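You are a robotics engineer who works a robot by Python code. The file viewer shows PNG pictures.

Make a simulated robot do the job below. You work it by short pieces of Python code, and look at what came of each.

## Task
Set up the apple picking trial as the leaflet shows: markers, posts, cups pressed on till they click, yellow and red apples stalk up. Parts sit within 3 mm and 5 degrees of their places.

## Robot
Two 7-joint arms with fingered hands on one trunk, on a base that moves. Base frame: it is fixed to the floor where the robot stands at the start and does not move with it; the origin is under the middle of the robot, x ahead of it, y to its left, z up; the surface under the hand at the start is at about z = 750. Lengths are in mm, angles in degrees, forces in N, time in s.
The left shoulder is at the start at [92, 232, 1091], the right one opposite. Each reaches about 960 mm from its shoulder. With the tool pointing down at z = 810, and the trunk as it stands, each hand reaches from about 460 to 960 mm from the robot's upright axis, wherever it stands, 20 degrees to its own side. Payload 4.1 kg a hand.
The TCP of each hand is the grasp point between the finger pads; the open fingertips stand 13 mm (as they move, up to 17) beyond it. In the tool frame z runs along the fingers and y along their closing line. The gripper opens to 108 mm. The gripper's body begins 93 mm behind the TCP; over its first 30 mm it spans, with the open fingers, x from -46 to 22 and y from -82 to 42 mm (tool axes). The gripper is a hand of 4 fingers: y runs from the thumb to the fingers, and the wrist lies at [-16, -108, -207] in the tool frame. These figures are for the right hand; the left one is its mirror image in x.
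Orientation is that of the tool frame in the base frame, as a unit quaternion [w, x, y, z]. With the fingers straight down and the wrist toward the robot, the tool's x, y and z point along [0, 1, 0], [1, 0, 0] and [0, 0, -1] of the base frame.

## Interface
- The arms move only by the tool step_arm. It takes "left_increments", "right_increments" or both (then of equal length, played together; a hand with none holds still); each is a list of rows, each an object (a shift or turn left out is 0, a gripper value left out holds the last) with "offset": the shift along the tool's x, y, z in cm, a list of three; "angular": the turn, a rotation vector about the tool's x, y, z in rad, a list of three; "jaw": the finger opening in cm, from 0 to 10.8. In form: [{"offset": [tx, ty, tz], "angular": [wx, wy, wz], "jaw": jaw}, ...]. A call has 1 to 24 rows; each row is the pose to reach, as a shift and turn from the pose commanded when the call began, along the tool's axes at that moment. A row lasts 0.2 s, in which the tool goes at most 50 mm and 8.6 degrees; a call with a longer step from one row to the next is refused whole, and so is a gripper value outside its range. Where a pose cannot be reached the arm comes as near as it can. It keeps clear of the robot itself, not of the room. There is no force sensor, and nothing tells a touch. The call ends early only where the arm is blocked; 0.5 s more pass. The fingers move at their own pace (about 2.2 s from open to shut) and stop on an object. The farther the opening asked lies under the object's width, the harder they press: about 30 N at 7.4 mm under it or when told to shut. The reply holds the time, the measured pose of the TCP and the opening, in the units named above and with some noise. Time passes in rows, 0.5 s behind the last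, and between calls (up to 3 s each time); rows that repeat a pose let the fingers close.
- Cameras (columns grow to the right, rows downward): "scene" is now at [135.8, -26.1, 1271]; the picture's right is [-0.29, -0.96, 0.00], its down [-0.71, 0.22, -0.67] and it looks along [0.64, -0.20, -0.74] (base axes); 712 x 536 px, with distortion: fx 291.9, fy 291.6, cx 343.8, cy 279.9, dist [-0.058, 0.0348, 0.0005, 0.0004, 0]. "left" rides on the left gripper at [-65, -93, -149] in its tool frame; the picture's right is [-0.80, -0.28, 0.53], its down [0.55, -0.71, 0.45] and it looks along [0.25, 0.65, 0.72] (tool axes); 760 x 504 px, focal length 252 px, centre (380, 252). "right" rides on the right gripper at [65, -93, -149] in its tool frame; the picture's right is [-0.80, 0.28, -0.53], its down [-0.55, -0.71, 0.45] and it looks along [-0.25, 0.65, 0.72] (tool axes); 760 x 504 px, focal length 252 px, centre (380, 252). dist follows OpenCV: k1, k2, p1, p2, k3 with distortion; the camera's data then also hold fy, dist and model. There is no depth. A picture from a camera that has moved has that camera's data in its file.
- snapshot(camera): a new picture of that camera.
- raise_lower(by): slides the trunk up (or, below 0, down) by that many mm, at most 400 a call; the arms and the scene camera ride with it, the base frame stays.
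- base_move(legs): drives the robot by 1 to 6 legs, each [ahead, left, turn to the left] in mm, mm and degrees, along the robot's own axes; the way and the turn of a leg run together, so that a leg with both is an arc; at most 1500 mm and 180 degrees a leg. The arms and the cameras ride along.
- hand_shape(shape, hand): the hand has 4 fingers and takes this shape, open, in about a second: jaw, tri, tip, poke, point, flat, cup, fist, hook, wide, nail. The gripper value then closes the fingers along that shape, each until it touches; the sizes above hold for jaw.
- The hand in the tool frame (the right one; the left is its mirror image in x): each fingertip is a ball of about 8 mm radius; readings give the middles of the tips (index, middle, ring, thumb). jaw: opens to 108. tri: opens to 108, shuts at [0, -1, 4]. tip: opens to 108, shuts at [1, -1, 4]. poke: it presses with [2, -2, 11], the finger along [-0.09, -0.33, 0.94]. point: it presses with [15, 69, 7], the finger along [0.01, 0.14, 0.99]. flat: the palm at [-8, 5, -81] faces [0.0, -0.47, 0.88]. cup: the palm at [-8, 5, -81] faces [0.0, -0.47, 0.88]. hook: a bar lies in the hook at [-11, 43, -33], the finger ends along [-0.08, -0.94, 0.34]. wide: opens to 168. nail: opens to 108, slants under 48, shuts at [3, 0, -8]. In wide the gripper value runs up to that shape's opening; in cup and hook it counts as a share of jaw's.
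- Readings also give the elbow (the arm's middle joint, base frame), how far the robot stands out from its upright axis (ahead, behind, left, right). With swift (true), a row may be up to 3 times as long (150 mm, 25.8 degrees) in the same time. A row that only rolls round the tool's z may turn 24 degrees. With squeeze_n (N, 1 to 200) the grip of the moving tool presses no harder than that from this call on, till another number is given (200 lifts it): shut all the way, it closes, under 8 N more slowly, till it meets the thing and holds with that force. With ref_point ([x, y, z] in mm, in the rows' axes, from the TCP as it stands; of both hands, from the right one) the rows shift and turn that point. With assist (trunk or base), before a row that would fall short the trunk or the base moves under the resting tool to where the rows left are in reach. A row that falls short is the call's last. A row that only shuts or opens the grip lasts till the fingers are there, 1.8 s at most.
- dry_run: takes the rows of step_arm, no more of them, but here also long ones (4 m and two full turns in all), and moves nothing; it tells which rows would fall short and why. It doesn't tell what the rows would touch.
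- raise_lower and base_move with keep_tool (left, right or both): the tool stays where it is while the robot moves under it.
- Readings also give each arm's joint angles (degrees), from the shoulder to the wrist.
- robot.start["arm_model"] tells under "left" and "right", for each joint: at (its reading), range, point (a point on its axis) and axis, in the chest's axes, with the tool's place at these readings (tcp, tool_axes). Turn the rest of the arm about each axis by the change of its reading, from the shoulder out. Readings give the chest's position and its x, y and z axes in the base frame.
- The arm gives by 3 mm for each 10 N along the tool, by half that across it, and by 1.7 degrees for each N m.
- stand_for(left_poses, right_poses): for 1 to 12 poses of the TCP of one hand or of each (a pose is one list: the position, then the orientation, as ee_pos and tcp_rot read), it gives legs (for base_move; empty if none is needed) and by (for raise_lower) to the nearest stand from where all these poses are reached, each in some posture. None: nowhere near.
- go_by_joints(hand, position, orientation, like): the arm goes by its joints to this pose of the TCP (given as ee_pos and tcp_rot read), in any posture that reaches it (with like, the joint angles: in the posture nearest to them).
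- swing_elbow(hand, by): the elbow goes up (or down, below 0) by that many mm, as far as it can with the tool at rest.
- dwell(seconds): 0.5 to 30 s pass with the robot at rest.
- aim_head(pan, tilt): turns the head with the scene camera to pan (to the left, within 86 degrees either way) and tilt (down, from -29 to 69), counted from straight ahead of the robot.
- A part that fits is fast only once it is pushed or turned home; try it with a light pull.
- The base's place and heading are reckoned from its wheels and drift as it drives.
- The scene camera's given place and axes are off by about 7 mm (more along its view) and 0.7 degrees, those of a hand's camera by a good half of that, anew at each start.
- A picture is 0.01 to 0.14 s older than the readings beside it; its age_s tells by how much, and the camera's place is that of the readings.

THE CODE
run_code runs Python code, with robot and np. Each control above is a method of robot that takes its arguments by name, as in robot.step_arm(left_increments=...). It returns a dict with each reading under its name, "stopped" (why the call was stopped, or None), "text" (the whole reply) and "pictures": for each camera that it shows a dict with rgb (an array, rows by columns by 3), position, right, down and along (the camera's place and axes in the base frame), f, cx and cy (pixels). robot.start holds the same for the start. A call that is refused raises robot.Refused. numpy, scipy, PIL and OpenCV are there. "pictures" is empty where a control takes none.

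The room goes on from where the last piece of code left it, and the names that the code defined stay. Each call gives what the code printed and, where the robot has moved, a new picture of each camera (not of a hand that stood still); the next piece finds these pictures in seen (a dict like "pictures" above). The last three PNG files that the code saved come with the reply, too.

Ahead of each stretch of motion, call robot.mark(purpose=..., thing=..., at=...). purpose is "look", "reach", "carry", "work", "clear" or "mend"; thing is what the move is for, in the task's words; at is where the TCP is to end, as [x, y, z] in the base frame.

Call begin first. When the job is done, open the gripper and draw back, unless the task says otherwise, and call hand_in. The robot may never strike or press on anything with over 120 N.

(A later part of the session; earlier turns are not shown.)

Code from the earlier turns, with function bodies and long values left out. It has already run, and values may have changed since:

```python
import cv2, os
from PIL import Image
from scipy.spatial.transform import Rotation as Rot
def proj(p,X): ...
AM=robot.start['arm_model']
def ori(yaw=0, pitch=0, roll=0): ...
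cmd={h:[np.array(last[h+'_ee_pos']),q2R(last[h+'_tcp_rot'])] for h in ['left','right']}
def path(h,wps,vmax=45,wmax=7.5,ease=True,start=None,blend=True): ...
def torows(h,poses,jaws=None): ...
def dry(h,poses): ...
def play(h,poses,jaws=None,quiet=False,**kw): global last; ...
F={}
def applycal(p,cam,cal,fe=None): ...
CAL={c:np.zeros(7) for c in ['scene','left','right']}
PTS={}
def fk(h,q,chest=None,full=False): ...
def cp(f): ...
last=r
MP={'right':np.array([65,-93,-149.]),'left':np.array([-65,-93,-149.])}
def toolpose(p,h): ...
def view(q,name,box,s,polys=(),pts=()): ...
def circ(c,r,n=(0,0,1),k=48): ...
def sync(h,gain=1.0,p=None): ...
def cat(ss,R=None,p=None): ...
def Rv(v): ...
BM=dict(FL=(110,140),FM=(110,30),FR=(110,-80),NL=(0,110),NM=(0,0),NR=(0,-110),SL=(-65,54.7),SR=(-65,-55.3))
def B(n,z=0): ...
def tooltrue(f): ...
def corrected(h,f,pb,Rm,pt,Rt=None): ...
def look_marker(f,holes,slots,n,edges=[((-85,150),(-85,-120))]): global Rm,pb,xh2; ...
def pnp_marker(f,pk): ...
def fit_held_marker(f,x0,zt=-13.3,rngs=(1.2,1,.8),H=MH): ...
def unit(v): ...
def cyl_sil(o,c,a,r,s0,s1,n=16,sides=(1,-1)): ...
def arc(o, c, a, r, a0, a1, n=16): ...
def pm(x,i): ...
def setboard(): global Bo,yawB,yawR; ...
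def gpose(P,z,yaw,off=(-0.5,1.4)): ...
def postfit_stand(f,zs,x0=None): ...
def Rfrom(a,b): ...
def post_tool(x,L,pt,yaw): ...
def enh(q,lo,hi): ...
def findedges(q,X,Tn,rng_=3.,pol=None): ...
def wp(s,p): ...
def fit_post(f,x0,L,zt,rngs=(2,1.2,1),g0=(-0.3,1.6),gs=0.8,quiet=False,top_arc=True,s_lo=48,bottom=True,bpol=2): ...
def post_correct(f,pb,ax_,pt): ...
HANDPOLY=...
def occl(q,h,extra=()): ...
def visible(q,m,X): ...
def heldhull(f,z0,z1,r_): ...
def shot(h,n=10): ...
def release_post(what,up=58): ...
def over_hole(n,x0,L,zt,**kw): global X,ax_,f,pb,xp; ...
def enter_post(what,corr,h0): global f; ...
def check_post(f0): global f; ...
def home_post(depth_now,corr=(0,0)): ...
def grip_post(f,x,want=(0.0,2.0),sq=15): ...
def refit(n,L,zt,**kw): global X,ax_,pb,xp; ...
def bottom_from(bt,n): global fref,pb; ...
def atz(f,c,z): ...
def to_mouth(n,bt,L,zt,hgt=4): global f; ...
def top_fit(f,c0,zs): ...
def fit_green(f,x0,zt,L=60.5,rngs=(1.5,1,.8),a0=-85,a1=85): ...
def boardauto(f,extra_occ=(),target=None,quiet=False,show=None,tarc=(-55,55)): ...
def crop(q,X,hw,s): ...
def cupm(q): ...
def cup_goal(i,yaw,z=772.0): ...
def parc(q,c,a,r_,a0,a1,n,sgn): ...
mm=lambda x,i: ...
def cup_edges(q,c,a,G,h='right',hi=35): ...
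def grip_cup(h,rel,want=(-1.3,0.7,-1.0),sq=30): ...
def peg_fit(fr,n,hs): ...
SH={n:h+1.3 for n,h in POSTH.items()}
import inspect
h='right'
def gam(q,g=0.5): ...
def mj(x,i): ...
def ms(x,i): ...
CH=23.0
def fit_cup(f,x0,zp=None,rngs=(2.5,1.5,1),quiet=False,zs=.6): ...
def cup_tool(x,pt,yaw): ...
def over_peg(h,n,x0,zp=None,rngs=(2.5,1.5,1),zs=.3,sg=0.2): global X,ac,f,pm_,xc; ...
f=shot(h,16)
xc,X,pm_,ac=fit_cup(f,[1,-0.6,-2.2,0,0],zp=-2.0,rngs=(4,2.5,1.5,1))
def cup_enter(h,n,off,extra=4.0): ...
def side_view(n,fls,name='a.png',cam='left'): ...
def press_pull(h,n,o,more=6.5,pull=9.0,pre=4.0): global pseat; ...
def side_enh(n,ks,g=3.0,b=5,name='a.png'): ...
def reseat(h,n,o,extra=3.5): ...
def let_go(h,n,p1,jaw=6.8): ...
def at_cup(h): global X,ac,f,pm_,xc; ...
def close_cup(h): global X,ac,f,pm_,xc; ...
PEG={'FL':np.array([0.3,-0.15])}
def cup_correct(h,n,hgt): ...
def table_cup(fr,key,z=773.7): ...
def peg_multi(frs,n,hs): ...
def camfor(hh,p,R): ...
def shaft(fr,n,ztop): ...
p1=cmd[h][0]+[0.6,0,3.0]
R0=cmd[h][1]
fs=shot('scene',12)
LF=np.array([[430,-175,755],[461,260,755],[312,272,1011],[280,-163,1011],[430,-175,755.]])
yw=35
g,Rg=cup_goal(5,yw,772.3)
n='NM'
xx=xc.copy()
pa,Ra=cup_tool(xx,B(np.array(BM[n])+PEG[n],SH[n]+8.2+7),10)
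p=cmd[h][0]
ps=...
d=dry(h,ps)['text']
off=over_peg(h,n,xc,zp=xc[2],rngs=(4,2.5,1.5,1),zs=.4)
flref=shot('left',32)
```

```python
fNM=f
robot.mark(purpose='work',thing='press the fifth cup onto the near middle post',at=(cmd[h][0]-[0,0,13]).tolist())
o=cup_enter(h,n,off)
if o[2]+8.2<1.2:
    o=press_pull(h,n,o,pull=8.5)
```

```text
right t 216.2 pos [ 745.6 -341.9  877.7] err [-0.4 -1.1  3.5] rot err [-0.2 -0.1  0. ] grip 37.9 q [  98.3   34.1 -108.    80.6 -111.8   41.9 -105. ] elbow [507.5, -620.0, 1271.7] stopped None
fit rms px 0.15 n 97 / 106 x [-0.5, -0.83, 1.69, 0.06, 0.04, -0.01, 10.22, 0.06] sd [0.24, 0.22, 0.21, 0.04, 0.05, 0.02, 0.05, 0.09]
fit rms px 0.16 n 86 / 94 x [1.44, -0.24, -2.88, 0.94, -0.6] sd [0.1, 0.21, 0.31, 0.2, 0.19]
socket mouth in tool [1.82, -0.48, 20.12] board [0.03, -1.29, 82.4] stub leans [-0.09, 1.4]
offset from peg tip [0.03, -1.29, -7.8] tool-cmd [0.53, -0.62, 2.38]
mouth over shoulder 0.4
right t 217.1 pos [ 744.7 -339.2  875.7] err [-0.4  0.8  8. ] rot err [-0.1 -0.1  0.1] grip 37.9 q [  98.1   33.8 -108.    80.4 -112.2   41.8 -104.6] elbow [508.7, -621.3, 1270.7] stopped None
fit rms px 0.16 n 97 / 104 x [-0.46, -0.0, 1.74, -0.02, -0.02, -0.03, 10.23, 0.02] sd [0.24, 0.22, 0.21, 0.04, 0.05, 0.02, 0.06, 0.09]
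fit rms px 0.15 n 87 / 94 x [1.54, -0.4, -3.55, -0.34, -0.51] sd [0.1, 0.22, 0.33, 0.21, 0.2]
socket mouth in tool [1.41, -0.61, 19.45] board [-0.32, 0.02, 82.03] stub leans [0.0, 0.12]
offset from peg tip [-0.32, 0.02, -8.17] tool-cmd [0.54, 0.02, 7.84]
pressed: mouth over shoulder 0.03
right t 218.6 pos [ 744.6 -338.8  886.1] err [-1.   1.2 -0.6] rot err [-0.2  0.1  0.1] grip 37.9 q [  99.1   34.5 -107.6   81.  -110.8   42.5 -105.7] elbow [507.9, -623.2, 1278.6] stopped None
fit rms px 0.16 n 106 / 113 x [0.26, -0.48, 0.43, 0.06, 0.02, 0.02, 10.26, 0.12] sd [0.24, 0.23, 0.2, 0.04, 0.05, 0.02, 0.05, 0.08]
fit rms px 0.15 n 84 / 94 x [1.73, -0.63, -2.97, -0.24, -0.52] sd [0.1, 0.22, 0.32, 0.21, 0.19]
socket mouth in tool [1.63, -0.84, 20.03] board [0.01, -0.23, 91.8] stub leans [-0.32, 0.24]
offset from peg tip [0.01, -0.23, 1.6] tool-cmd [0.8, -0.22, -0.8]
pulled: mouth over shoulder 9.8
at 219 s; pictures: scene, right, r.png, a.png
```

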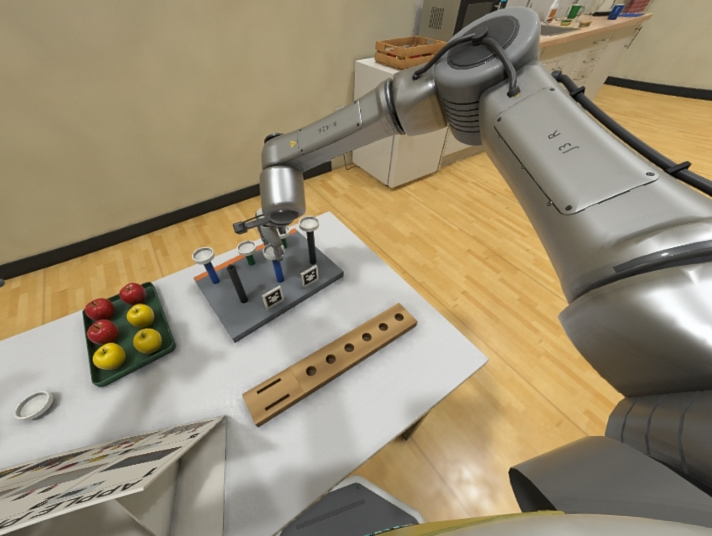

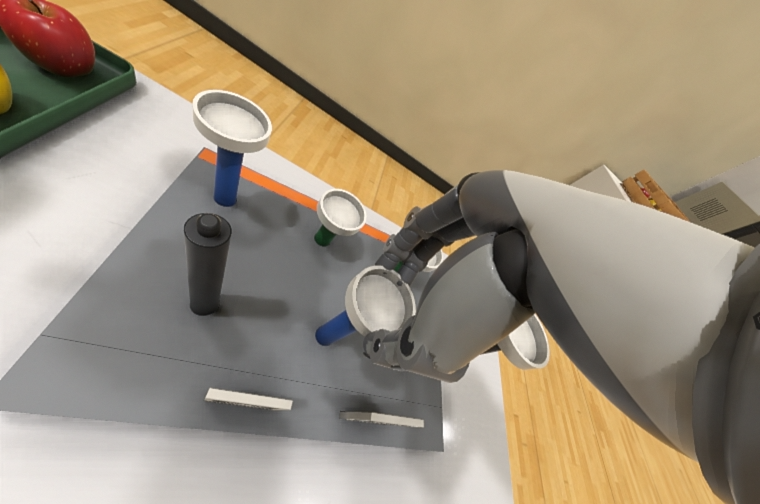

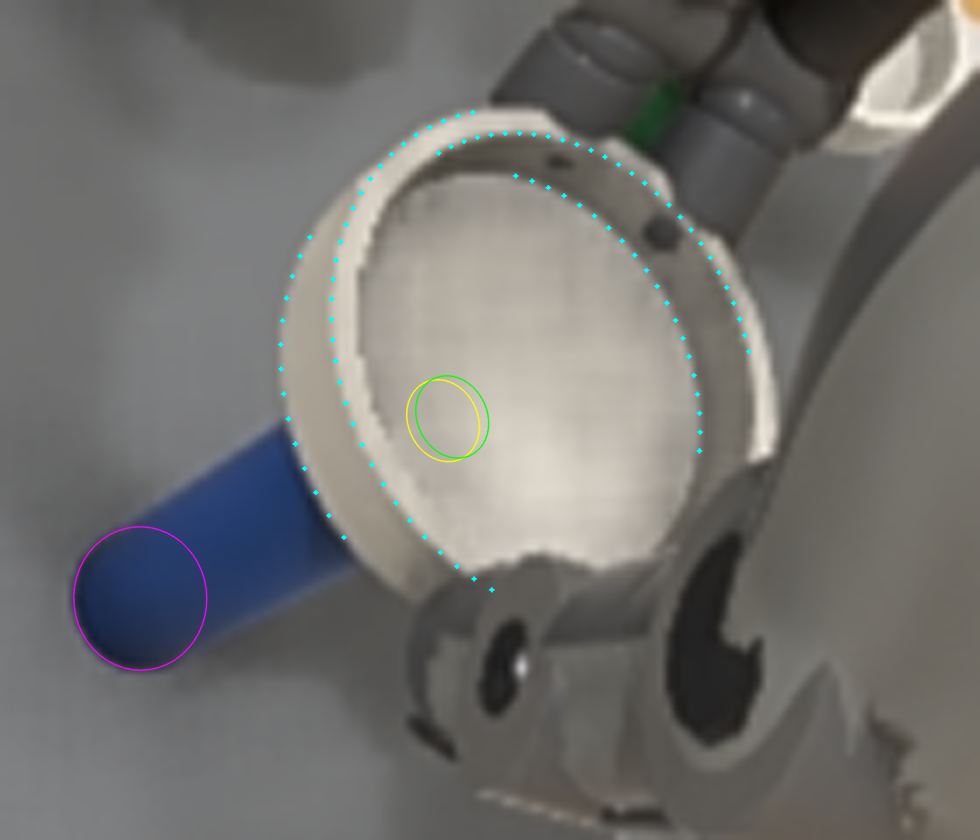

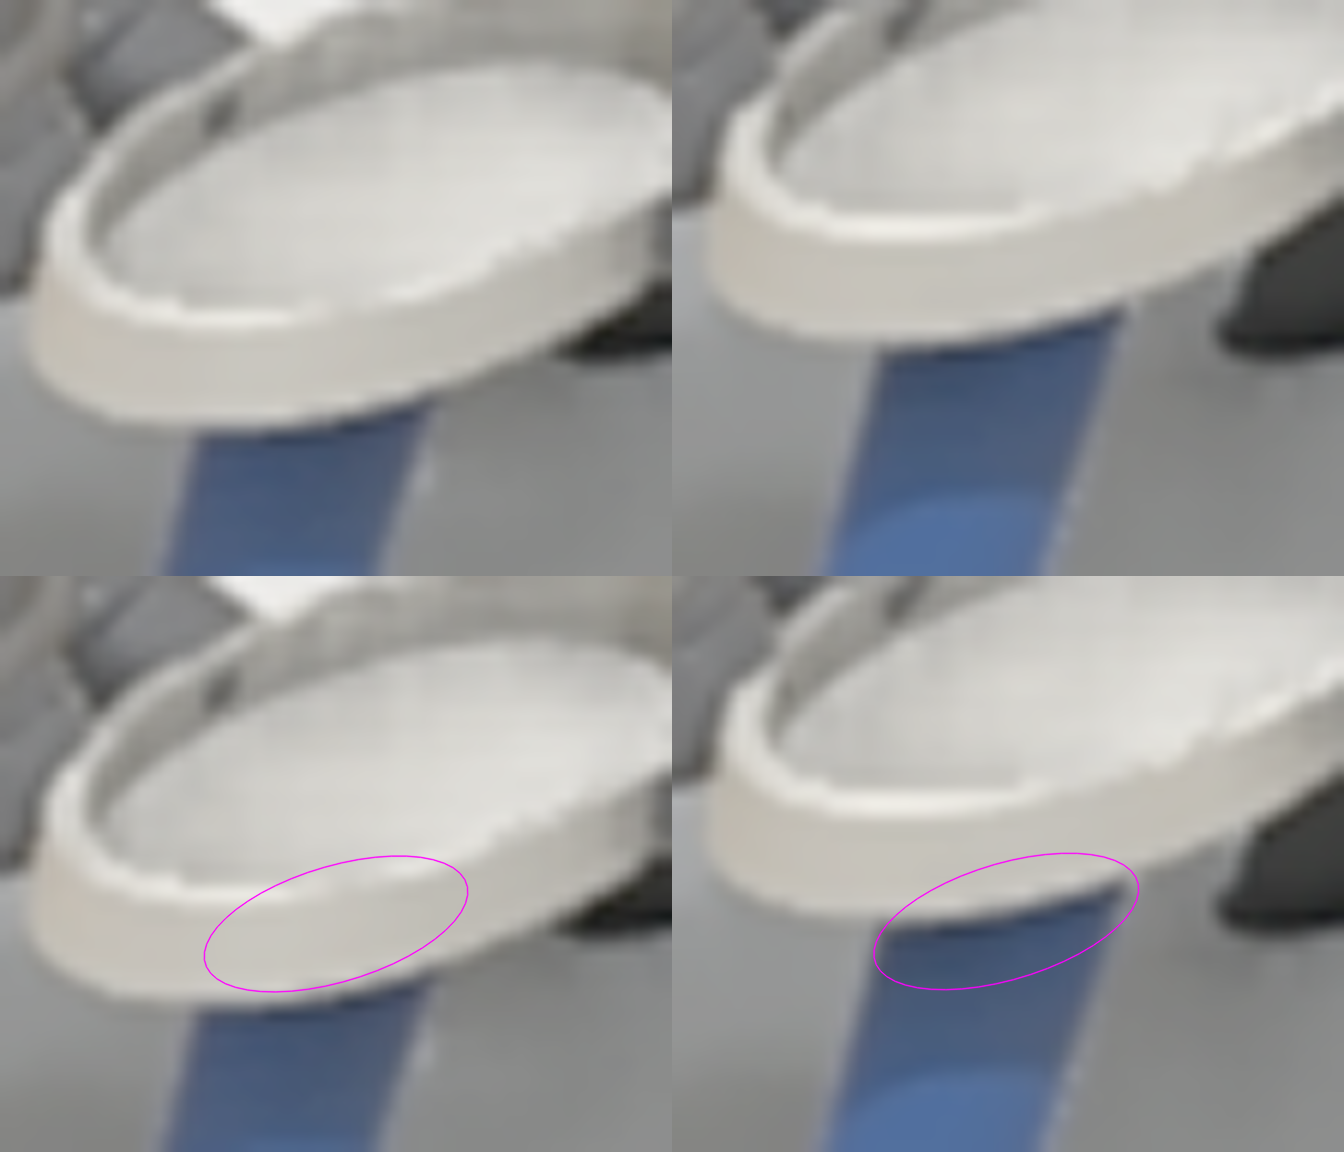

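```python
o=reseat(h,n,o)
p1=cmd[h][0]+[0.3,0,3.0];R0=cmd[h][1]
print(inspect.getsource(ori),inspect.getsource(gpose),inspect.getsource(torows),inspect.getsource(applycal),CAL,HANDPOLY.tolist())
fl=shot('left',16);ql=cp(fl);tp,tR=tooltrue(fl);print(tp,toolpose(F[fl][1],'left')[0])
tips=np.array(last['left_fingertips'])@tR.T+tp
w=lambda c:circ(c,8,a=unit(c-ql['position'])) 
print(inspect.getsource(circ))
```

```text
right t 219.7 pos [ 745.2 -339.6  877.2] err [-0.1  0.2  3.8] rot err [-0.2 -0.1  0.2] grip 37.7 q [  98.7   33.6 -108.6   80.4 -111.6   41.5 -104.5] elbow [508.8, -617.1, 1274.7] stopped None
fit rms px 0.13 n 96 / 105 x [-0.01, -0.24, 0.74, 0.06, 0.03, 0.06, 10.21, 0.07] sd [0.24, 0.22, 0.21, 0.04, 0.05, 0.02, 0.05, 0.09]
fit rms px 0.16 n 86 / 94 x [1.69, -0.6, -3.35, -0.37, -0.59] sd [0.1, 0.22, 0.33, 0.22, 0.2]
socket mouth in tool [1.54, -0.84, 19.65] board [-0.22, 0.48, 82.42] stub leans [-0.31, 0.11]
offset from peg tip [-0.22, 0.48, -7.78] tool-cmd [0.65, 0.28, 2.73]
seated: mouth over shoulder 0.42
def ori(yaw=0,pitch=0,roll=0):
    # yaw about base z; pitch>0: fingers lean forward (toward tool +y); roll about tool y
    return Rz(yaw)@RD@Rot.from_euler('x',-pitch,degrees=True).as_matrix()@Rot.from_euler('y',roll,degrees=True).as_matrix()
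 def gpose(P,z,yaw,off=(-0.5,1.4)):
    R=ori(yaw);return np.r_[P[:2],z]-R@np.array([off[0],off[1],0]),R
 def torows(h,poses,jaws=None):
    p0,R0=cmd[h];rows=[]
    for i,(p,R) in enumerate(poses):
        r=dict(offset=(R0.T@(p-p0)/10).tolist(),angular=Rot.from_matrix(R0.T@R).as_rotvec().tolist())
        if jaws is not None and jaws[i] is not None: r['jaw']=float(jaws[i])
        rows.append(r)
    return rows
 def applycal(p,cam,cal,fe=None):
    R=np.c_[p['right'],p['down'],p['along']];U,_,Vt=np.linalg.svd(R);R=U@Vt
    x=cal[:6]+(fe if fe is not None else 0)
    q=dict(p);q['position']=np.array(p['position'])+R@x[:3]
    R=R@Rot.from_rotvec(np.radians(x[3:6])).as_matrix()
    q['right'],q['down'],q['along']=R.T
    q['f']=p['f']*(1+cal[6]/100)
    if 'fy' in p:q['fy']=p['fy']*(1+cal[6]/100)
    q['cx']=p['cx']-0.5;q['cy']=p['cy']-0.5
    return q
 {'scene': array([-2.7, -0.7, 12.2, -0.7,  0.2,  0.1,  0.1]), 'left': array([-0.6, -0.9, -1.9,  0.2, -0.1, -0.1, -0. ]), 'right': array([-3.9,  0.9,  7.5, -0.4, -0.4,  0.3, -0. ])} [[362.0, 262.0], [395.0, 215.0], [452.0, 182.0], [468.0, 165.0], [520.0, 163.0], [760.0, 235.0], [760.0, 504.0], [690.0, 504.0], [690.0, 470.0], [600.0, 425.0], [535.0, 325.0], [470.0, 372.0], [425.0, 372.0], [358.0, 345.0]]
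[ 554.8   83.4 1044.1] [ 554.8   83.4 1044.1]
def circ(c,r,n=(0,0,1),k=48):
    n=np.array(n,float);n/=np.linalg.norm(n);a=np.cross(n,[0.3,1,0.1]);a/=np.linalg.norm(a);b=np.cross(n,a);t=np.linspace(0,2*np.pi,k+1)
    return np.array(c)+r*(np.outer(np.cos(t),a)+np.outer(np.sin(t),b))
at 220 s; pictures: scene, right, r.png
```

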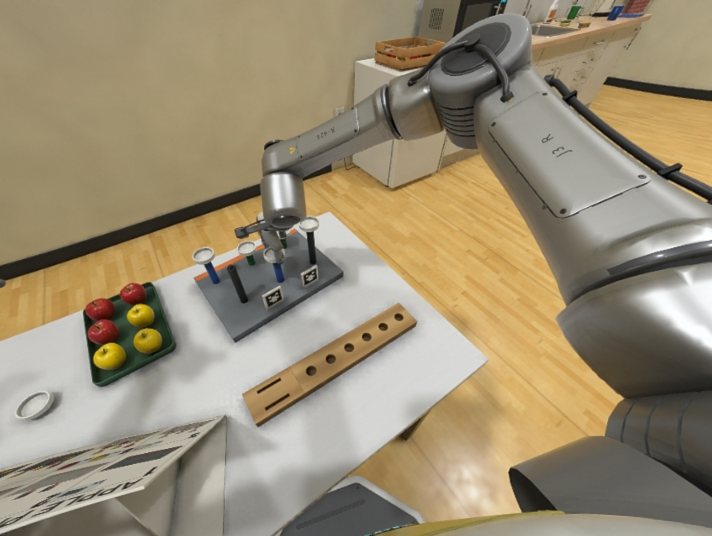

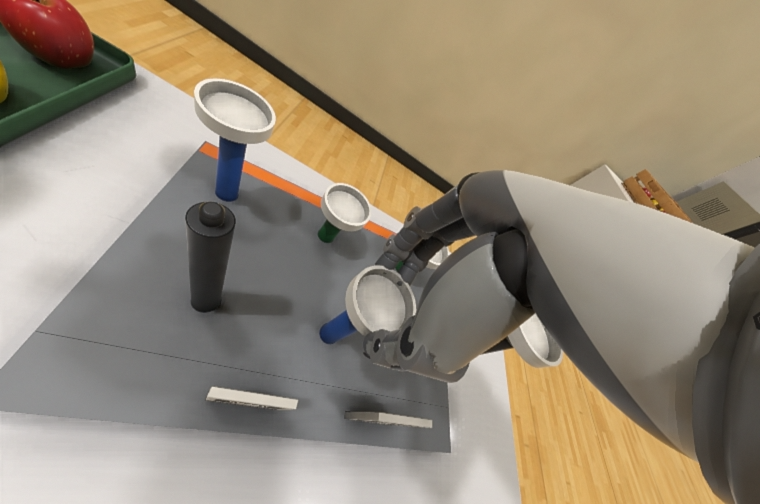

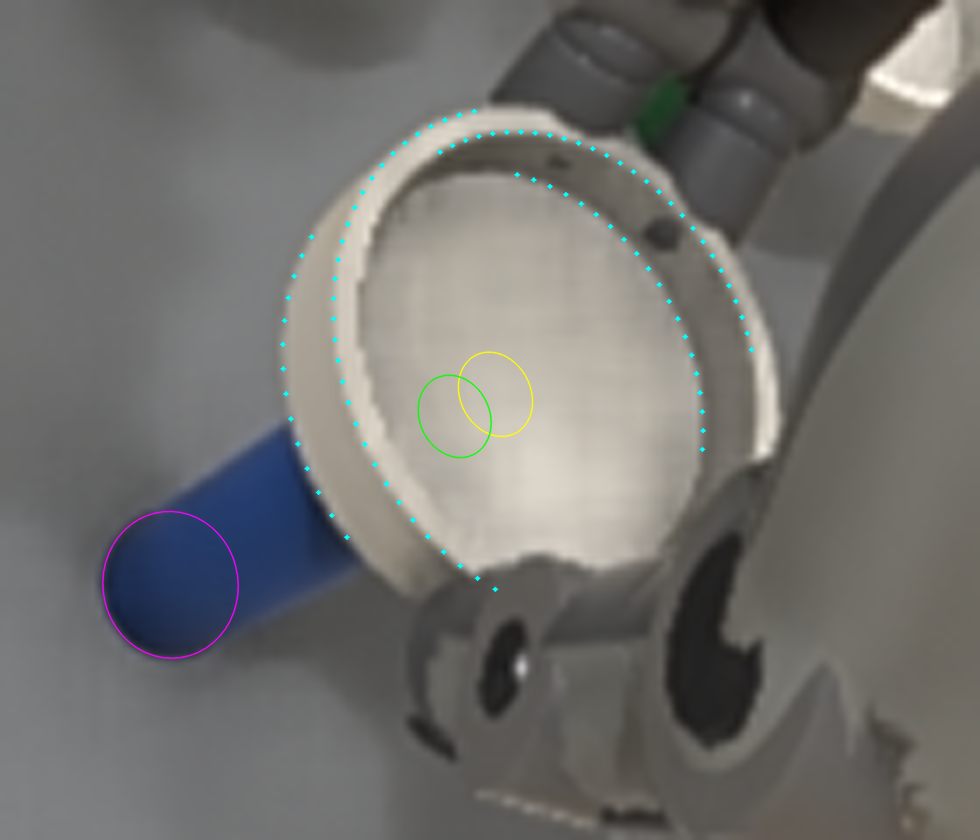

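```python
ql=boardauto(fl,[np.vstack([circ(B('NM',82),45,k=16),circ(B('NM',240),80,k=16)])],None)
tp,tR=tooltrue(fl);tips=np.array(last['left_fingertips'])@tR.T+tp
q0_=applycal(F[fl][1],'left',CAL['left']);tp0,tR0=toolpose(F[fl][1],'left');tips=np.array(last['left_fingertips'])@tR0.T+tp0
view(q0_,'b.png',(300,190,460,430),4,[circ(c,8,c-q0_['position']) for c in tips])
c0=np.r_[PTS['c0'][:2],773.7];print(PTS['c0'])
view(ql,'a.png',(385,350,455,420),10,[circ(c0,25.8),circ(c0,23.1)])
qs=boardauto(fs,[],None) if False else cp(fs)
u=proj(qs,c0)[0].astype(int);view(qs,'c.png',(0,u[1]-30,70,u[1]+30),10,[circ(c0,25.8),circ(c0,23.1)])
m_=np.zeros((504,760),np.uint8);cv2.fillPoly(m_,[HANDPOLY.astype(np.int32)],1);m_[0,:]=m_[-1,:]=m_[:,0]=m_[:,-1]=1;DT=cv2.distanceTransform(1-m_,cv2.DIST_L2,3)
T_=np.array([B(k,SH[k]+z) for k in SH for z in (-5,100)]);res=[]
for x in (520,560,600,640):
  for y in (-520,-560,-600,-640):
    for z in (830,870,910):
      for yw in (10,20,30,40,50):
        for pt in (0,10,20,30):
          q=camfor('right',np.array([x,y,z],float),ori(yw,pt));X=T_-q['position'];d=X@q['along']
          u=(380+252*X@q['right']/d).astype(int);v=(252+252*X@q['down']/d).astype(int)
          if (u<0).any() or (u>759).any() or (v<0).any() or (v>503).any():continue
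          res.append((DT[v,u].min(),x,y,z,yw,pt))
res.sort(reverse=True);print(res[:25]);print([r for r in res if r[5]<=10][:10])
```

```text
fit rms px 0.11 n 110 / 110 x [1.06, 0.88, -0.34, -0.0, -0.02, -0.02, 9.88, 0.33] sd [0.5, 0.47, 0.65, 0.05, 0.06, 0.04, 0.07, 0.11]
[559.  194.2 772.9]
[(np.float32(50.615036), 560, -640, 910, 30, 30), (np.float32(50.24982), 640, -640, 910, 40, 30), (np.float32(43.930023), 520, -600, 910, 20, 30), (np.float32(42.448315), 600, -600, 910, 30, 30), (np.float32(42.448315), 520, -640, 870, 30, 30), (np.float32(42.034016), 520, -640, 910, 30, 30), (np.float32(36.97111), 560, -560, 910, 20, 30), (np.float32(36.97111), 520, -520, 910, 10, 30), (np.float32(36.556812), 600, -640, 910, 40, 30), (np.float32(36.556812), 600, -640, 870, 40, 30), (np.float32(32.47), 600, -640, 910, 30, 30), (np.float32(32.44891), 560, -600, 870, 30, 30), (np.float32(32.034607), 560, -600, 910, 30, 30), (np.float32(31.515), 520, -600, 830, 30, 30), (np.float32(31.079609), 520, -560, 910, 20, 30), (np.float32(31.079609), 520, -560, 870, 20, 30), (np.float32(30.56), 600, -640, 910, 40, 20), (np.float32(30.124609), 640, -560, 910, 30, 30), (np.float32(30.124609), 640, -600, 910, 40, 30), (np.float32(30.124609), 640, -600, 870, 40, 30), (np.float32(28.65), 520, -640, 910, 20, 30), (np.float32(28.341007), 560, -640, 830, 40, 30), (np.float32(26.971706), 560, -640, 910, 40, 20), (np.float32(26.74), 520, -640, 910, 30, 20), (np.float32(26.557405), 520, -600, 910, 30, 20)]
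[(np.float32(16.235), 520, -640, 910, 40, 10), (np.float32(15.603), 600, -640, 910, 50, 10), (np.float32(15.28), 560, -600, 910, 40, 10), (np.float32(12.415), 520, -560, 910, 30, 10), (np.float32(8.7565), 640, -600, 910, 50, 10), (np.float32(8.595), 560, -640, 870, 50, 10), (np.float32(8.2158), 520, -600, 910, 40, 10), (np.float32(6.8465), 560, -640, 910, 50, 10), (np.float32(2.7386), 520, -640, 870, 50, 10), (np.float32(1.91), 640, -640, 910, 50, 10)]
at 220 s; pictures: b.png, a.png, c.png
```

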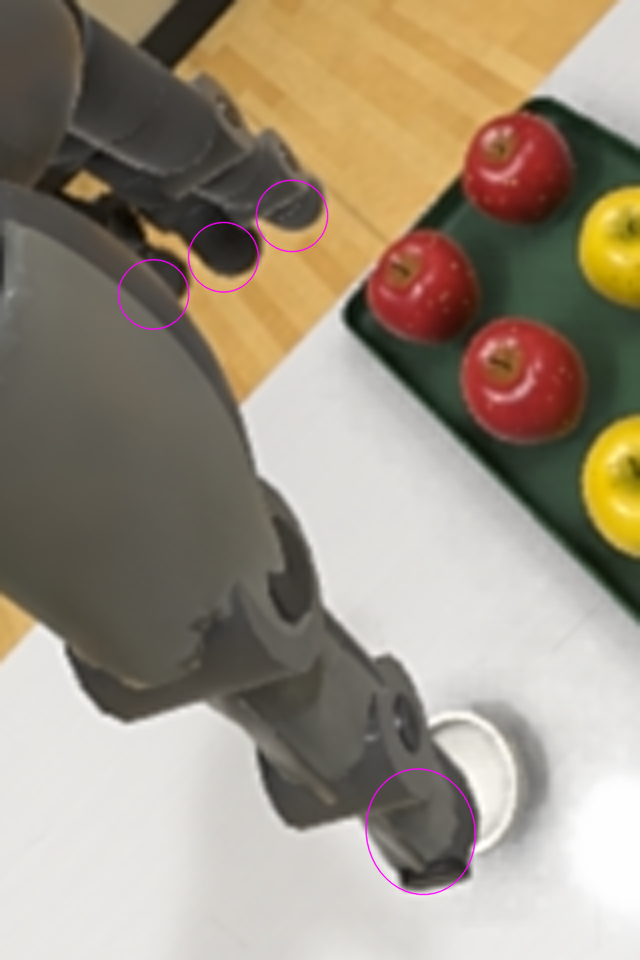

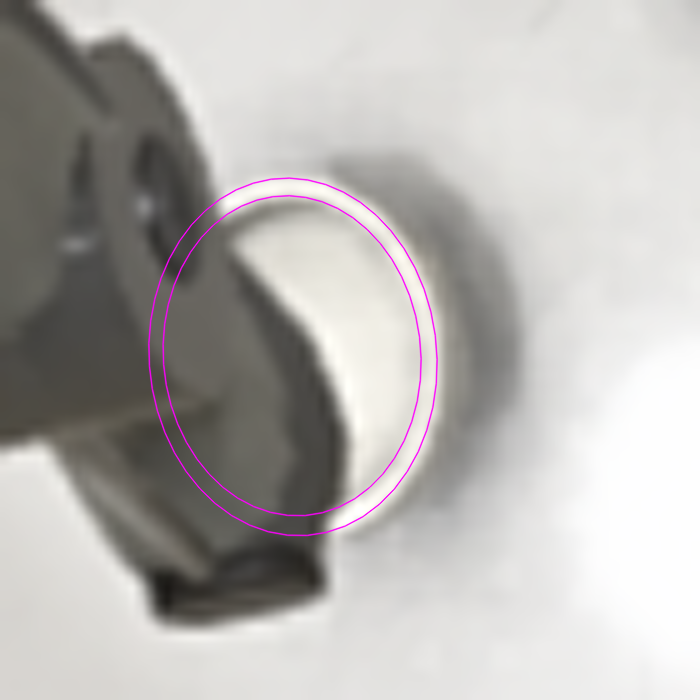

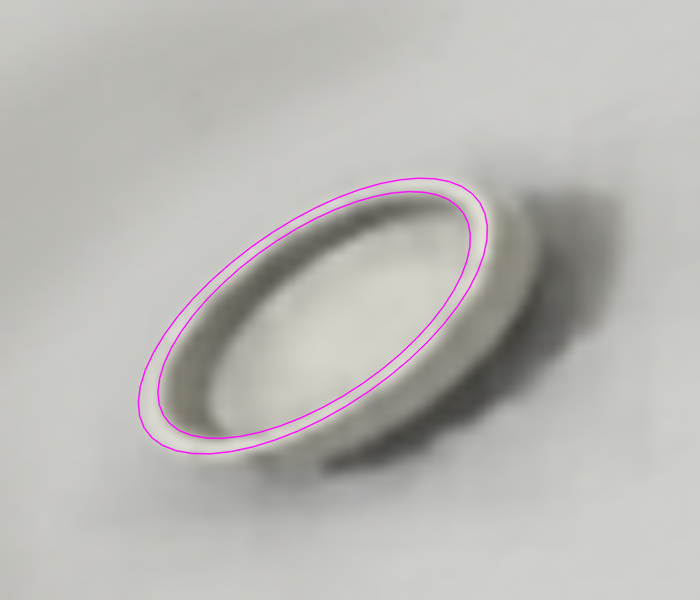

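```python
def iktrack(hh,poses,q0):
    q=np.array(q0,float);out=[]
    for p,R in poses:
        for k in range(6):
            pp,Rc,pts,axs=fk(hh,q,None,True);e_=np.r_[(p-pp)/300,Rot.from_matrix(R@Rc.T).as_rotvec()]
            J=np.vstack([np.cross(axs,pp-pts).T/300,axs.T]);q=q+np.degrees(J.T@np.linalg.solve(J@J.T+1e-4*np.eye(6),e_))
        out.append(q.copy())
    return out
LFP=np.array([LF[0]*(1-a)*(1-b)+LF[1]*a*(1-b)+LF[2]*a*b+LF[3]*(1-a)*b for a in np.linspace(0,1,40) for b in np.linspace(0,1,28)])
def armpts(hh,q):
    p,R,pts,axs=fk(hh,q,None,True);sg=1 if hh=='right' else SGL
    L=lambda a,b,r_:[(a+(b-a)*t,r_) for t in np.linspace(0,1,9)]
    return L(pts[2],pts[3],65)+L(pts[3],pts[4],60)+L(pts[4],pts[5]-sg*axs[5]*90,42)+L(pts[5]+sg*axs[5]*10,pts[5]-sg*axs[5]*100,44)+L(pts[5],p+R@[0,-30,-110],42)+[(p+R@(MP[hh]+[0,0,-10]),25)]
_,_,pts,axs=fk('left',last['left_joint angles'],full=True);print(axs[5],AM['left']['axis'][5],AM['right']['axis'][5],AM['left']['at'])
SGL=-1
def clear_of(hh,qs,P): return min(np.linalg.norm(P-c,axis=1).min()-r_ for q in qs for c,r_ in armpts(hh,q))
sync('left',1.0,F[fl][1])
def cup_goalL(yaw,z=772.0): return gpose(PTS['c0'],z,yaw,off=(1.0,0.3))
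for yw in (-10,0,15,30,45):
    gl,Rl=cup_goalL(yw);psl=path('left',[(gl+[0,-6,70],Rl,45),(gl+[0,0,35],Rl,35),(gl,Rl,15)])
    qq=iktrack('left',psl,last['left_joint angles']);print(yw,dry('left',psl)['text'][:60].split('\n')[0],qq[-1].round(0).tolist(),fk('left',qq[-1],full=True)[2][3].round(0).tolist(),round(clear_of('left',qq,LFP)))
park=np.array([600,-600,905.]);Rp=ori(30,30)
psr=path('right',[(p1+[0,0,25],None,20),(p1+[-25,-8,55],None,40),(np.array([640,-440,935.]),ori(18,12),45),(park,Rp,45)],start=(p1,R0));print(len(psr),dry('right',psr)['text'][:200])
```

```text
[0.5 0.8 0.4] [0.7596, 0.2939, 0.5802] [-0.4574, 0.8175, -0.35] [95.06, 55.32, -57.5, 109.99, -105.03, 95.47, -107.06]
left tool [ 554.8   83.4 1044.1] d [-0.2  1.4 -0.4] drot [0.03, 0.15, 0.08]
-10 left hand would fall short: row 6, 7, 8, 9, 10 (row 6: joint [36.0, 92.0, -77.0, 92.0, -74.0, 10.0, -194.0] [204.0, 291.0, 1195.0] 36
0 every row is in reach [40.0, 92.0, -76.0, 96.0, -113.0, 17.0, -146.0] [213.0, 289.0, 1204.0] 55
15 every row is in reach [41.0, 91.0, -73.0, 102.0, -134.0, 32.0, -112.0] [220.0, 288.0, 1202.0] 54
30 every row is in reach [43.0, 89.0, -72.0, 105.0, -140.0, 46.0, -94.0] [232.0, 284.0, 1194.0] 62
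45 every row is in reach [44.0, 86.0, -71.0, 106.0, -140.0, 60.0, -82.0] [249.0, 279.0, 1182.0] 61
10 every row is in reach
right fingertips at the last pose, as now bent (base frame): [[617.0, -578.0, 916.0], [626.0, -595.0, 915.0], [579.0, -643.0, 964.0], [579.0, -614.0, 887.0]]
at 220 s; pictures: scene
```

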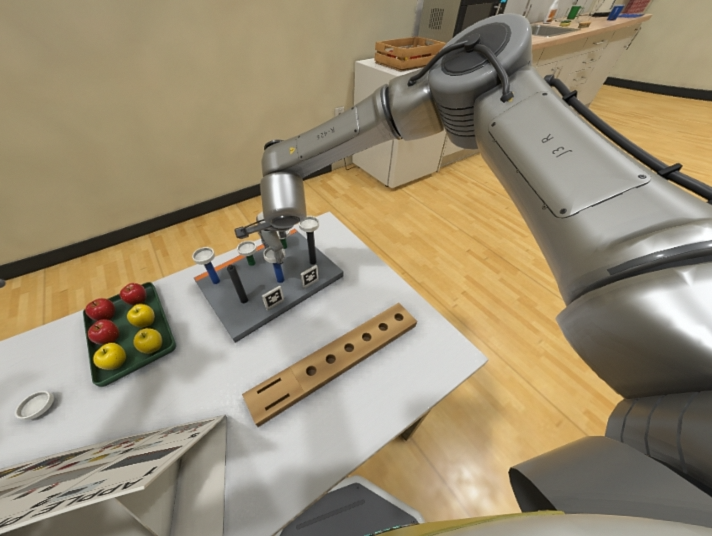

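```python
let_go('right',n,p1)
robot.mark(purpose='clear',thing='cup on the near middle post',at=park.tolist())
play('right',psr)
h='left';gl,Rl=cup_goalL(20)
robot.mark(purpose='reach',thing='sixth cup',at=gl.tolist())
r=robot.hand_shape(shape='tri',hand='left');last=r
psl=path(h,[(gl+[0,-6,85],Rl,45),(gl+[0,0,55],Rl,35)])
play(h,psl,6.8)
ps2=path(h,[(gl,Rl,18)]);qq=iktrack(h,ps2,last['left_joint angles']);print(qq[-1].round(0).tolist(),round(clear_of(h,[last['left_joint angles']],LFP)),round(clear_of(h,qq,LFP)))
f=shot(h,16);sync(h,0.4,F[f][1]);fL1=f
q=cp(f);u=proj(q,c0)[0].astype(int);view(q,'a.png',(u[0]-60,u[1]-60,u[0]+60,u[1]+60),7,[circ(c0,25.8),circ(c0,23.1)])
```

```text
right t 224.3 pos [ 599.9 -600.8  905.8] err [-0.1 -0.8  0.8] rot err [ 0.  -0.2 -0.2] grip 67.8 q [  34.6   87.8  -51.2  125.6 -164.4   18.4 -109.9] elbow [232.8, -936.6, 1179.9] stopped None
left t 227.9 pos [557.3 190.2 831.2] err [-1.8 -3.   4.2] rot err [-0.   0.2  0. ] grip 68.1 q [  43.1   96.3  -68.7  106.9 -128.3   39.  -111.7] elbow [201.2, 286.0, 1230.3] stopped None
[39.0, 91.0, -70.0, 103.0, -136.0, 37.0, -107.0] 86 56
left tool [558.2 190.4 829.2] d [-0.9 -2.8  2.2] drot [-0.1, -0.0, 0.16]
at 228 s; pictures: scene, right, left, a.png
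```

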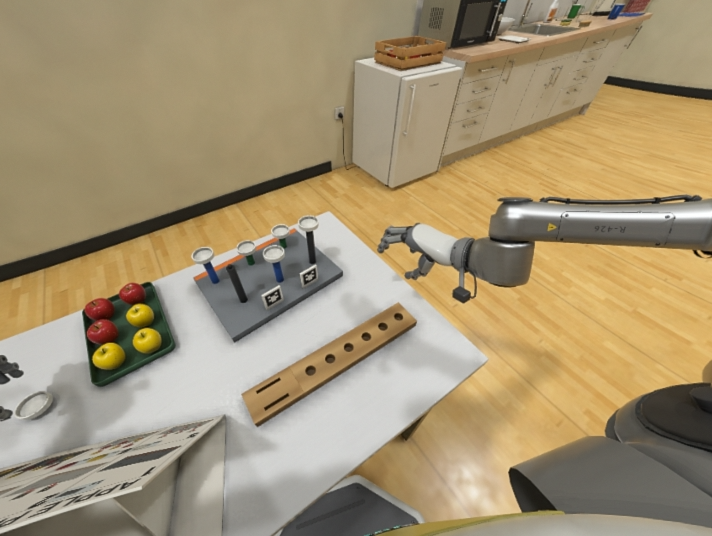

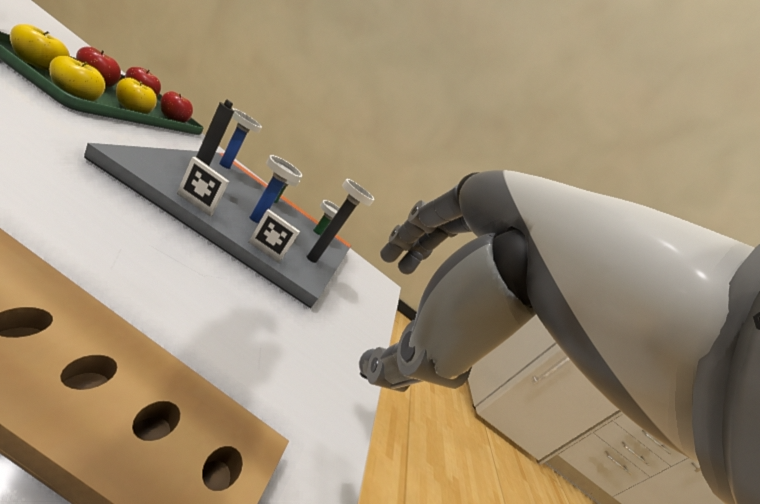

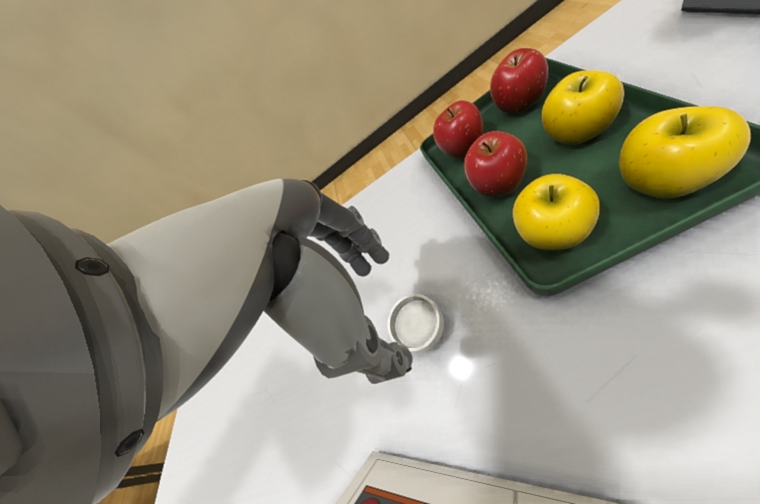

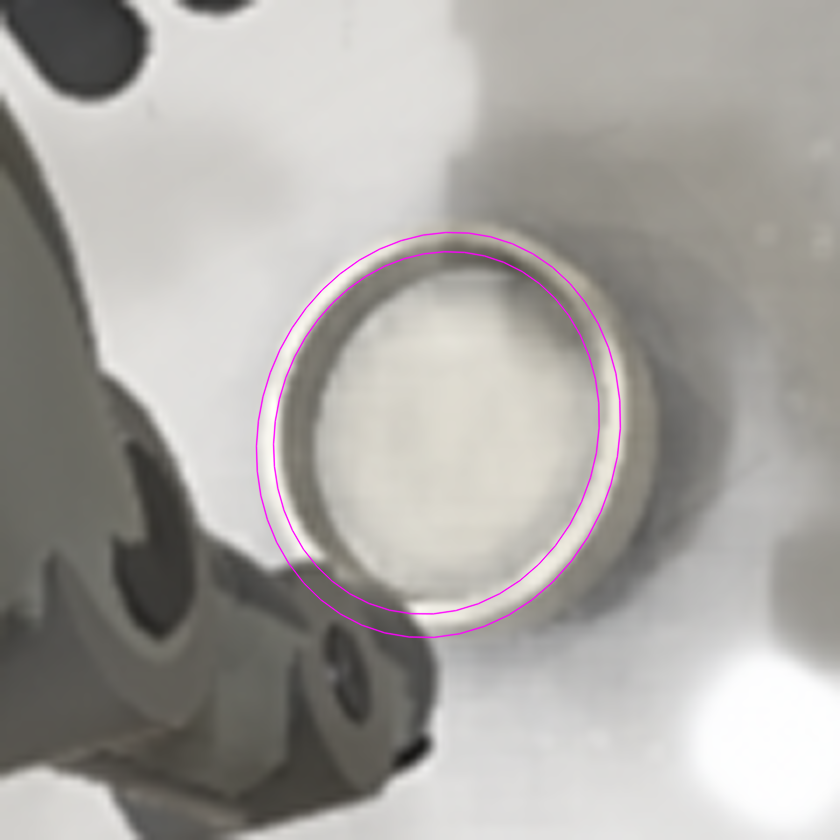

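```python
cmd[h][0]+=np.array([-0.7,-1.5,2.0])
play(h,path(h,[(gl+[0,-0.4,0],Rl,18)]));print(round(clear_of(h,[last['left_joint angles']],LFP)))
at_cup(h);fL2=f
```

```text
left t 229.3 pos [560.5 192.1 770.5] err [ 1.4 -0.7 -1.5] rot err [-0.   0.2  0.2] grip 68.1 q [  40.7   90.4  -71.4  102.9 -137.    36.7 -105.4] elbow [225.3, 285.2, 1195.5] stopped None
57
left tool [559.9 192.1 770.1] d [ 0.8 -0.7 -1.9] drot [-0.03, 0.09, 0.07]
fit rms px 0.13 n 73 / 94 x [1.52, 2.01, -3.91, -0.16, 0.36] sd [0.14, 0.32, 0.5, 0.29, 0.3]
socket mouth in tool [1.46, 2.16, 19.09] board [37.26, 562.18, -23.01] stub leans [0.26, -0.16]
at 229 s; pictures: scene, left, r.png
```

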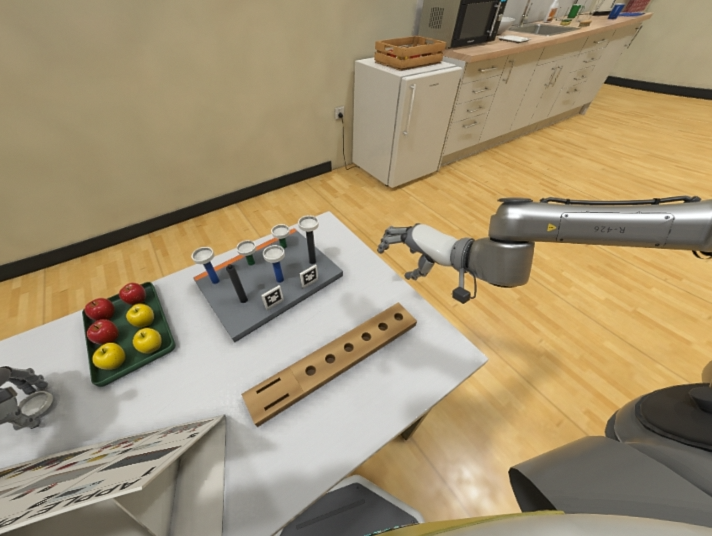

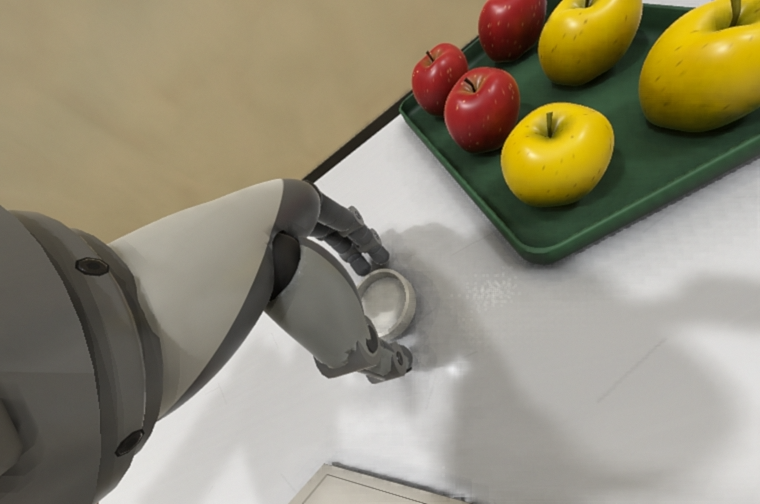

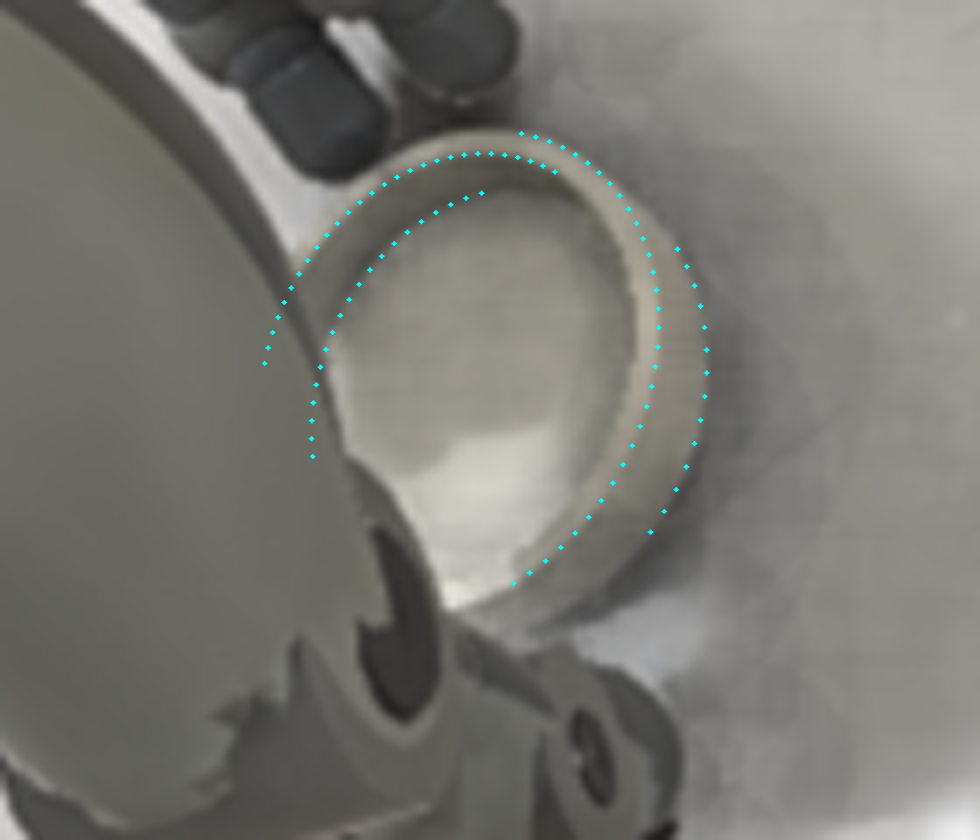

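```python
def cup_edges(q,c,a,G,h='right',hi=35):
    if h=='right': return cat([parc(q,c,a,G[1],155,275,28,1),parc(q,c,a,G[0],-100,hi,32,-1),parc(q,c-a*G[2],a,G[4],135,235,20,-1),parc(q,c-a*G[3],a,G[0],-60,10,14,0)])
    return cat([parc(q,c,a,G[1],-275,-178,28,1),parc(q,c,a,G[0],-25,100,32,-1),parc(q,c-a*G[2],a,G[4],-235,-170,16,-1),parc(q,c-a*G[3],a,G[0],-10,60,14,0)])
p0=grip_cup(h,xc[:3],want=(-1.2,0.5,-1.8))
f=shot(h,16);xc,X,pm_,ac=fit_cup(f,[1,0,-2,0,0],zp=-1.8,rngs=(4,2.5,1.5,1),zs=.8);view(cp(f),'r.png',(315,250,455,370),7,pts=X);print(last['left_grip_width'],last['left_ee_pos'])
n='NL'
for yw in (-20,-10,0,10):
    pa,Ra=cup_tool(xc,B(np.array(BM[n])+PEG[n],SH[n]+8.2+8),yw);p=cmd[h][0]
    ps=path(h,[(p+[0,0,30],None,20),(p+[12,-25,100],None,45),(pa+[-40,130,30],Ra,45),(pa+[-4,14,30],Ra,40),(pa+[0,0,18],Ra,25),(pa,Ra,15)])
    qq=iktrack(h,ps,last['left_joint angles']);print(yw,len(ps),dry(h,ps)['text'][:90].split('\n')[0],qq[-1].round(0).tolist(),round(clear_of(h,qq,LFP)))
```

```text
left t 230.8 pos [562.  192.2 772.5] err [ 1.3 -1.2 -1.1] rot err [-0.   0.1  0.2] grip 44.7 q [  41.    90.5  -71.5  102.5 -136.3   36.5 -106.2] elbow [223.3, 282.9, 1198.8] stopped None
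[[-10.2, 27.3, 4.2], [10.3, 28.6, 4.5], [26.9, -7.8, -61.2], [2.9, -32.3, 3.3]]
fit rms px 0.22 n 77 / 90 x [0.01, -0.29, -1.73, -1.12, -0.05] sd [0.13, 0.31, 0.5, 0.3, 0.27]
socket mouth in tool [-0.44, -0.31, 21.27] board [36.14, 561.85, -23.37] stub leans [-0.23, -1.22]
44.7 [562.0, 192.2, 772.5]
-20 16 every row is in reach [75.0, 50.0, -68.0, 96.0, -120.0, 63.0, -134.0] 63
-10 16 every row is in reach [75.0, 48.0, -67.0, 98.0, -125.0, 70.0, -122.0] 63
0 16 every row is in reach [76.0, 46.0, -67.0, 98.0, -128.0, 78.0, -111.0] 63
10 16 every row is in reach [76.0, 43.0, -67.0, 97.0, -130.0, 85.0, -102.0] 63
at 231 s; pictures: scene, left, r.png
```

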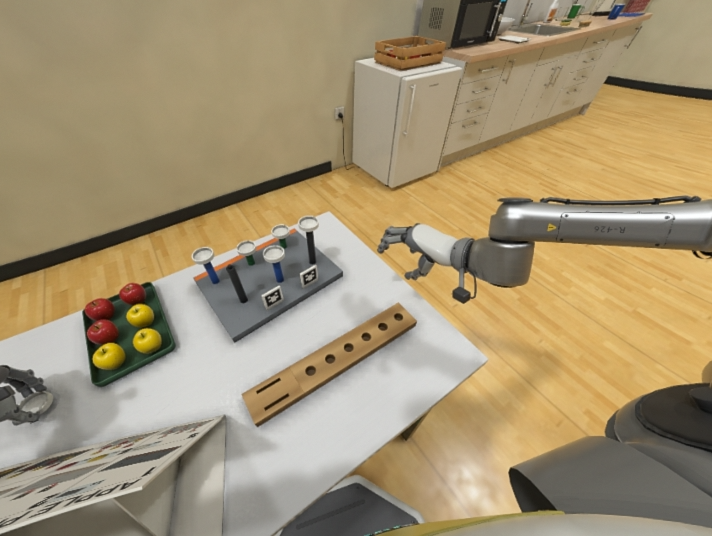

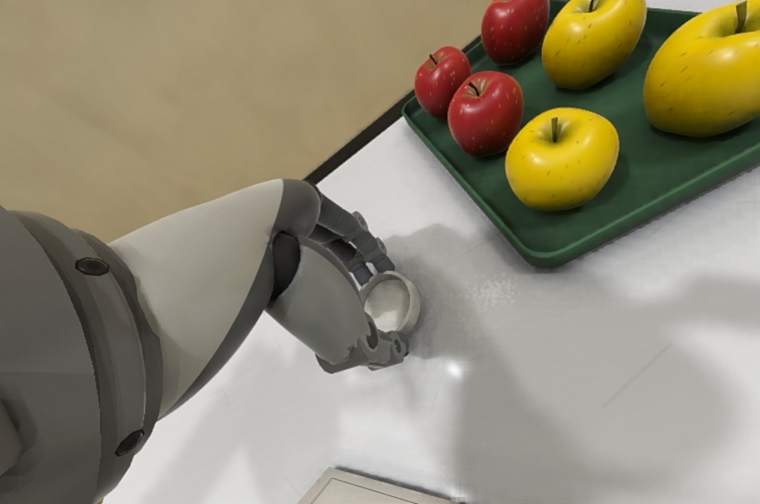

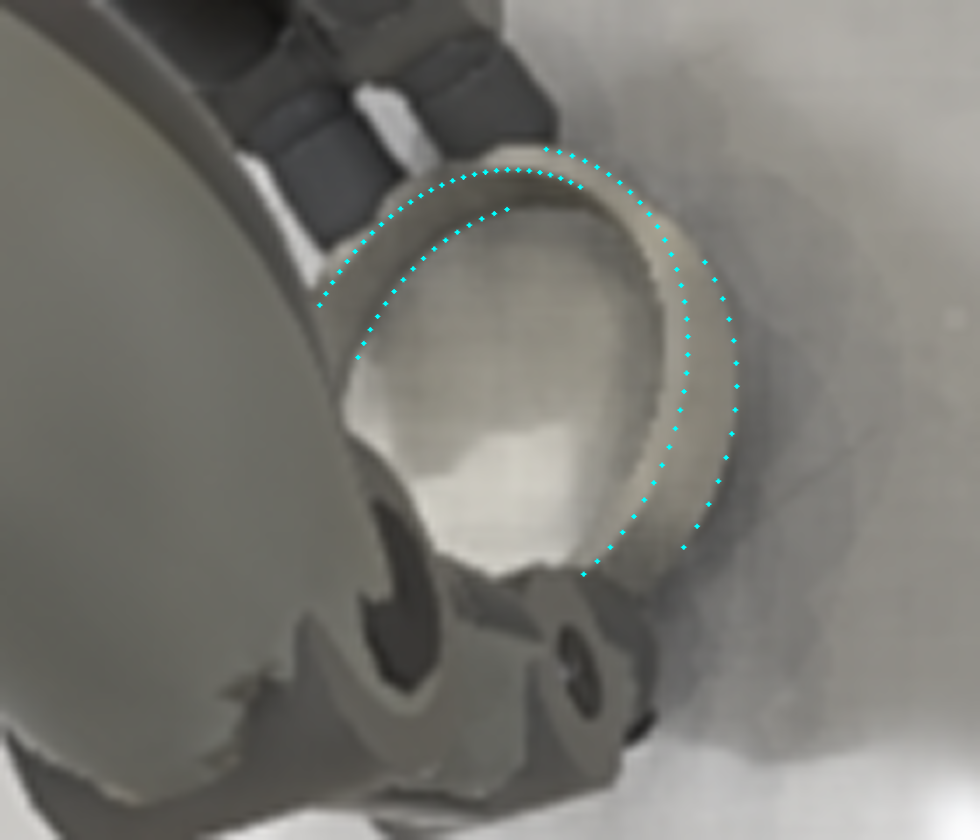

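```python
pa,Ra=cup_tool(xc,B(np.array(BM[n])+PEG[n],SH[n]+8.2+8),8);p=cmd[h][0]
ps=path(h,[(p+[0,0,30],None,20),(p+[12,-25,105],None,45),(pa+[-40,130,30],Ra,45),(pa+[-4,14,30],Ra,40),(pa+[0,0,18],Ra,25),(pa,Ra,15)])
assert dry(h,ps)['text'].startswith('every')
robot.mark(purpose='carry',thing='sixth cup to the near left post',at=(pa-[0,0,16]).tolist())
play(h,ps)
off=over_peg(h,n,xc,zp=xc[2],rngs=(4,2.5,1.5,1),zs=.5);fL3=f
frp=shot('right',32)
qr=boardauto(frp,[np.vstack([circ(B(n,135),45,k=16),circ(B(n,280),80,k=16)])],None)
u=proj(qr,B(n,135))[0].astype(int)
Image.fromarray(np.hstack([view(gam(qr,.7),None,(u[0]-32,u[1]-32,u[0]+32,u[1]+32),11,pl) for pl in ([],[circ(B(n,122),10),circ(B(n,130.2),4.5),(circ(pm_,10.8),(0,255,0)),(circ(pm_-ac*CH,25.8),(0,255,0))])])).save('a.png')
```

```text
left t 235.2 pos [ 703.6 -236.6  932.8] err [ 0.8  0.4 -0.7] rot err [-0.1 -0.2 -0.1] grip 39.5 q [  75.3   44.4  -66.6   97.8 -130.9   83.2 -103.8] elbow [478.6, 73.9, 1170.1] stopped None
left tool [ 702.9 -236.1  931.4] d [ 0.   0.8 -2.1] drot [0.01, -0.3, -0.3]
fit rms px 0.12 n 115 / 116 x [0.3, -0.6, 0.41, 0.05, -0.02, -0.0, 10.08, 0.03] sd [0.28, 0.36, 0.25, 0.05, 0.05, 0.03, 0.06, 0.1]
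fit rms px 0.23 n 68 / 90 x [-0.42, 0.06, -1.79, -0.32, -0.38] sd [0.11, 0.25, 0.4, 0.34, 0.23]
socket mouth in tool [-0.55, -0.09, 21.21] board [0.45, 111.08, 135.62] stub leans [0.12, 0.71]
offset from peg tip [0.45, 1.08, 5.42] tool-cmd [-0.34, 1.15, -2.21]
fit rms px 0.18 n 115 / 122 x [-1.49, -0.26, -1.07, -0.04, -0.08, 0.07, 9.9, 0.31] sd [0.51, 0.43, 0.42, 0.04, 0.04, 0.05, 0.09, 0.12]
at 235 s; pictures: scene, left, r.png, a.png
```

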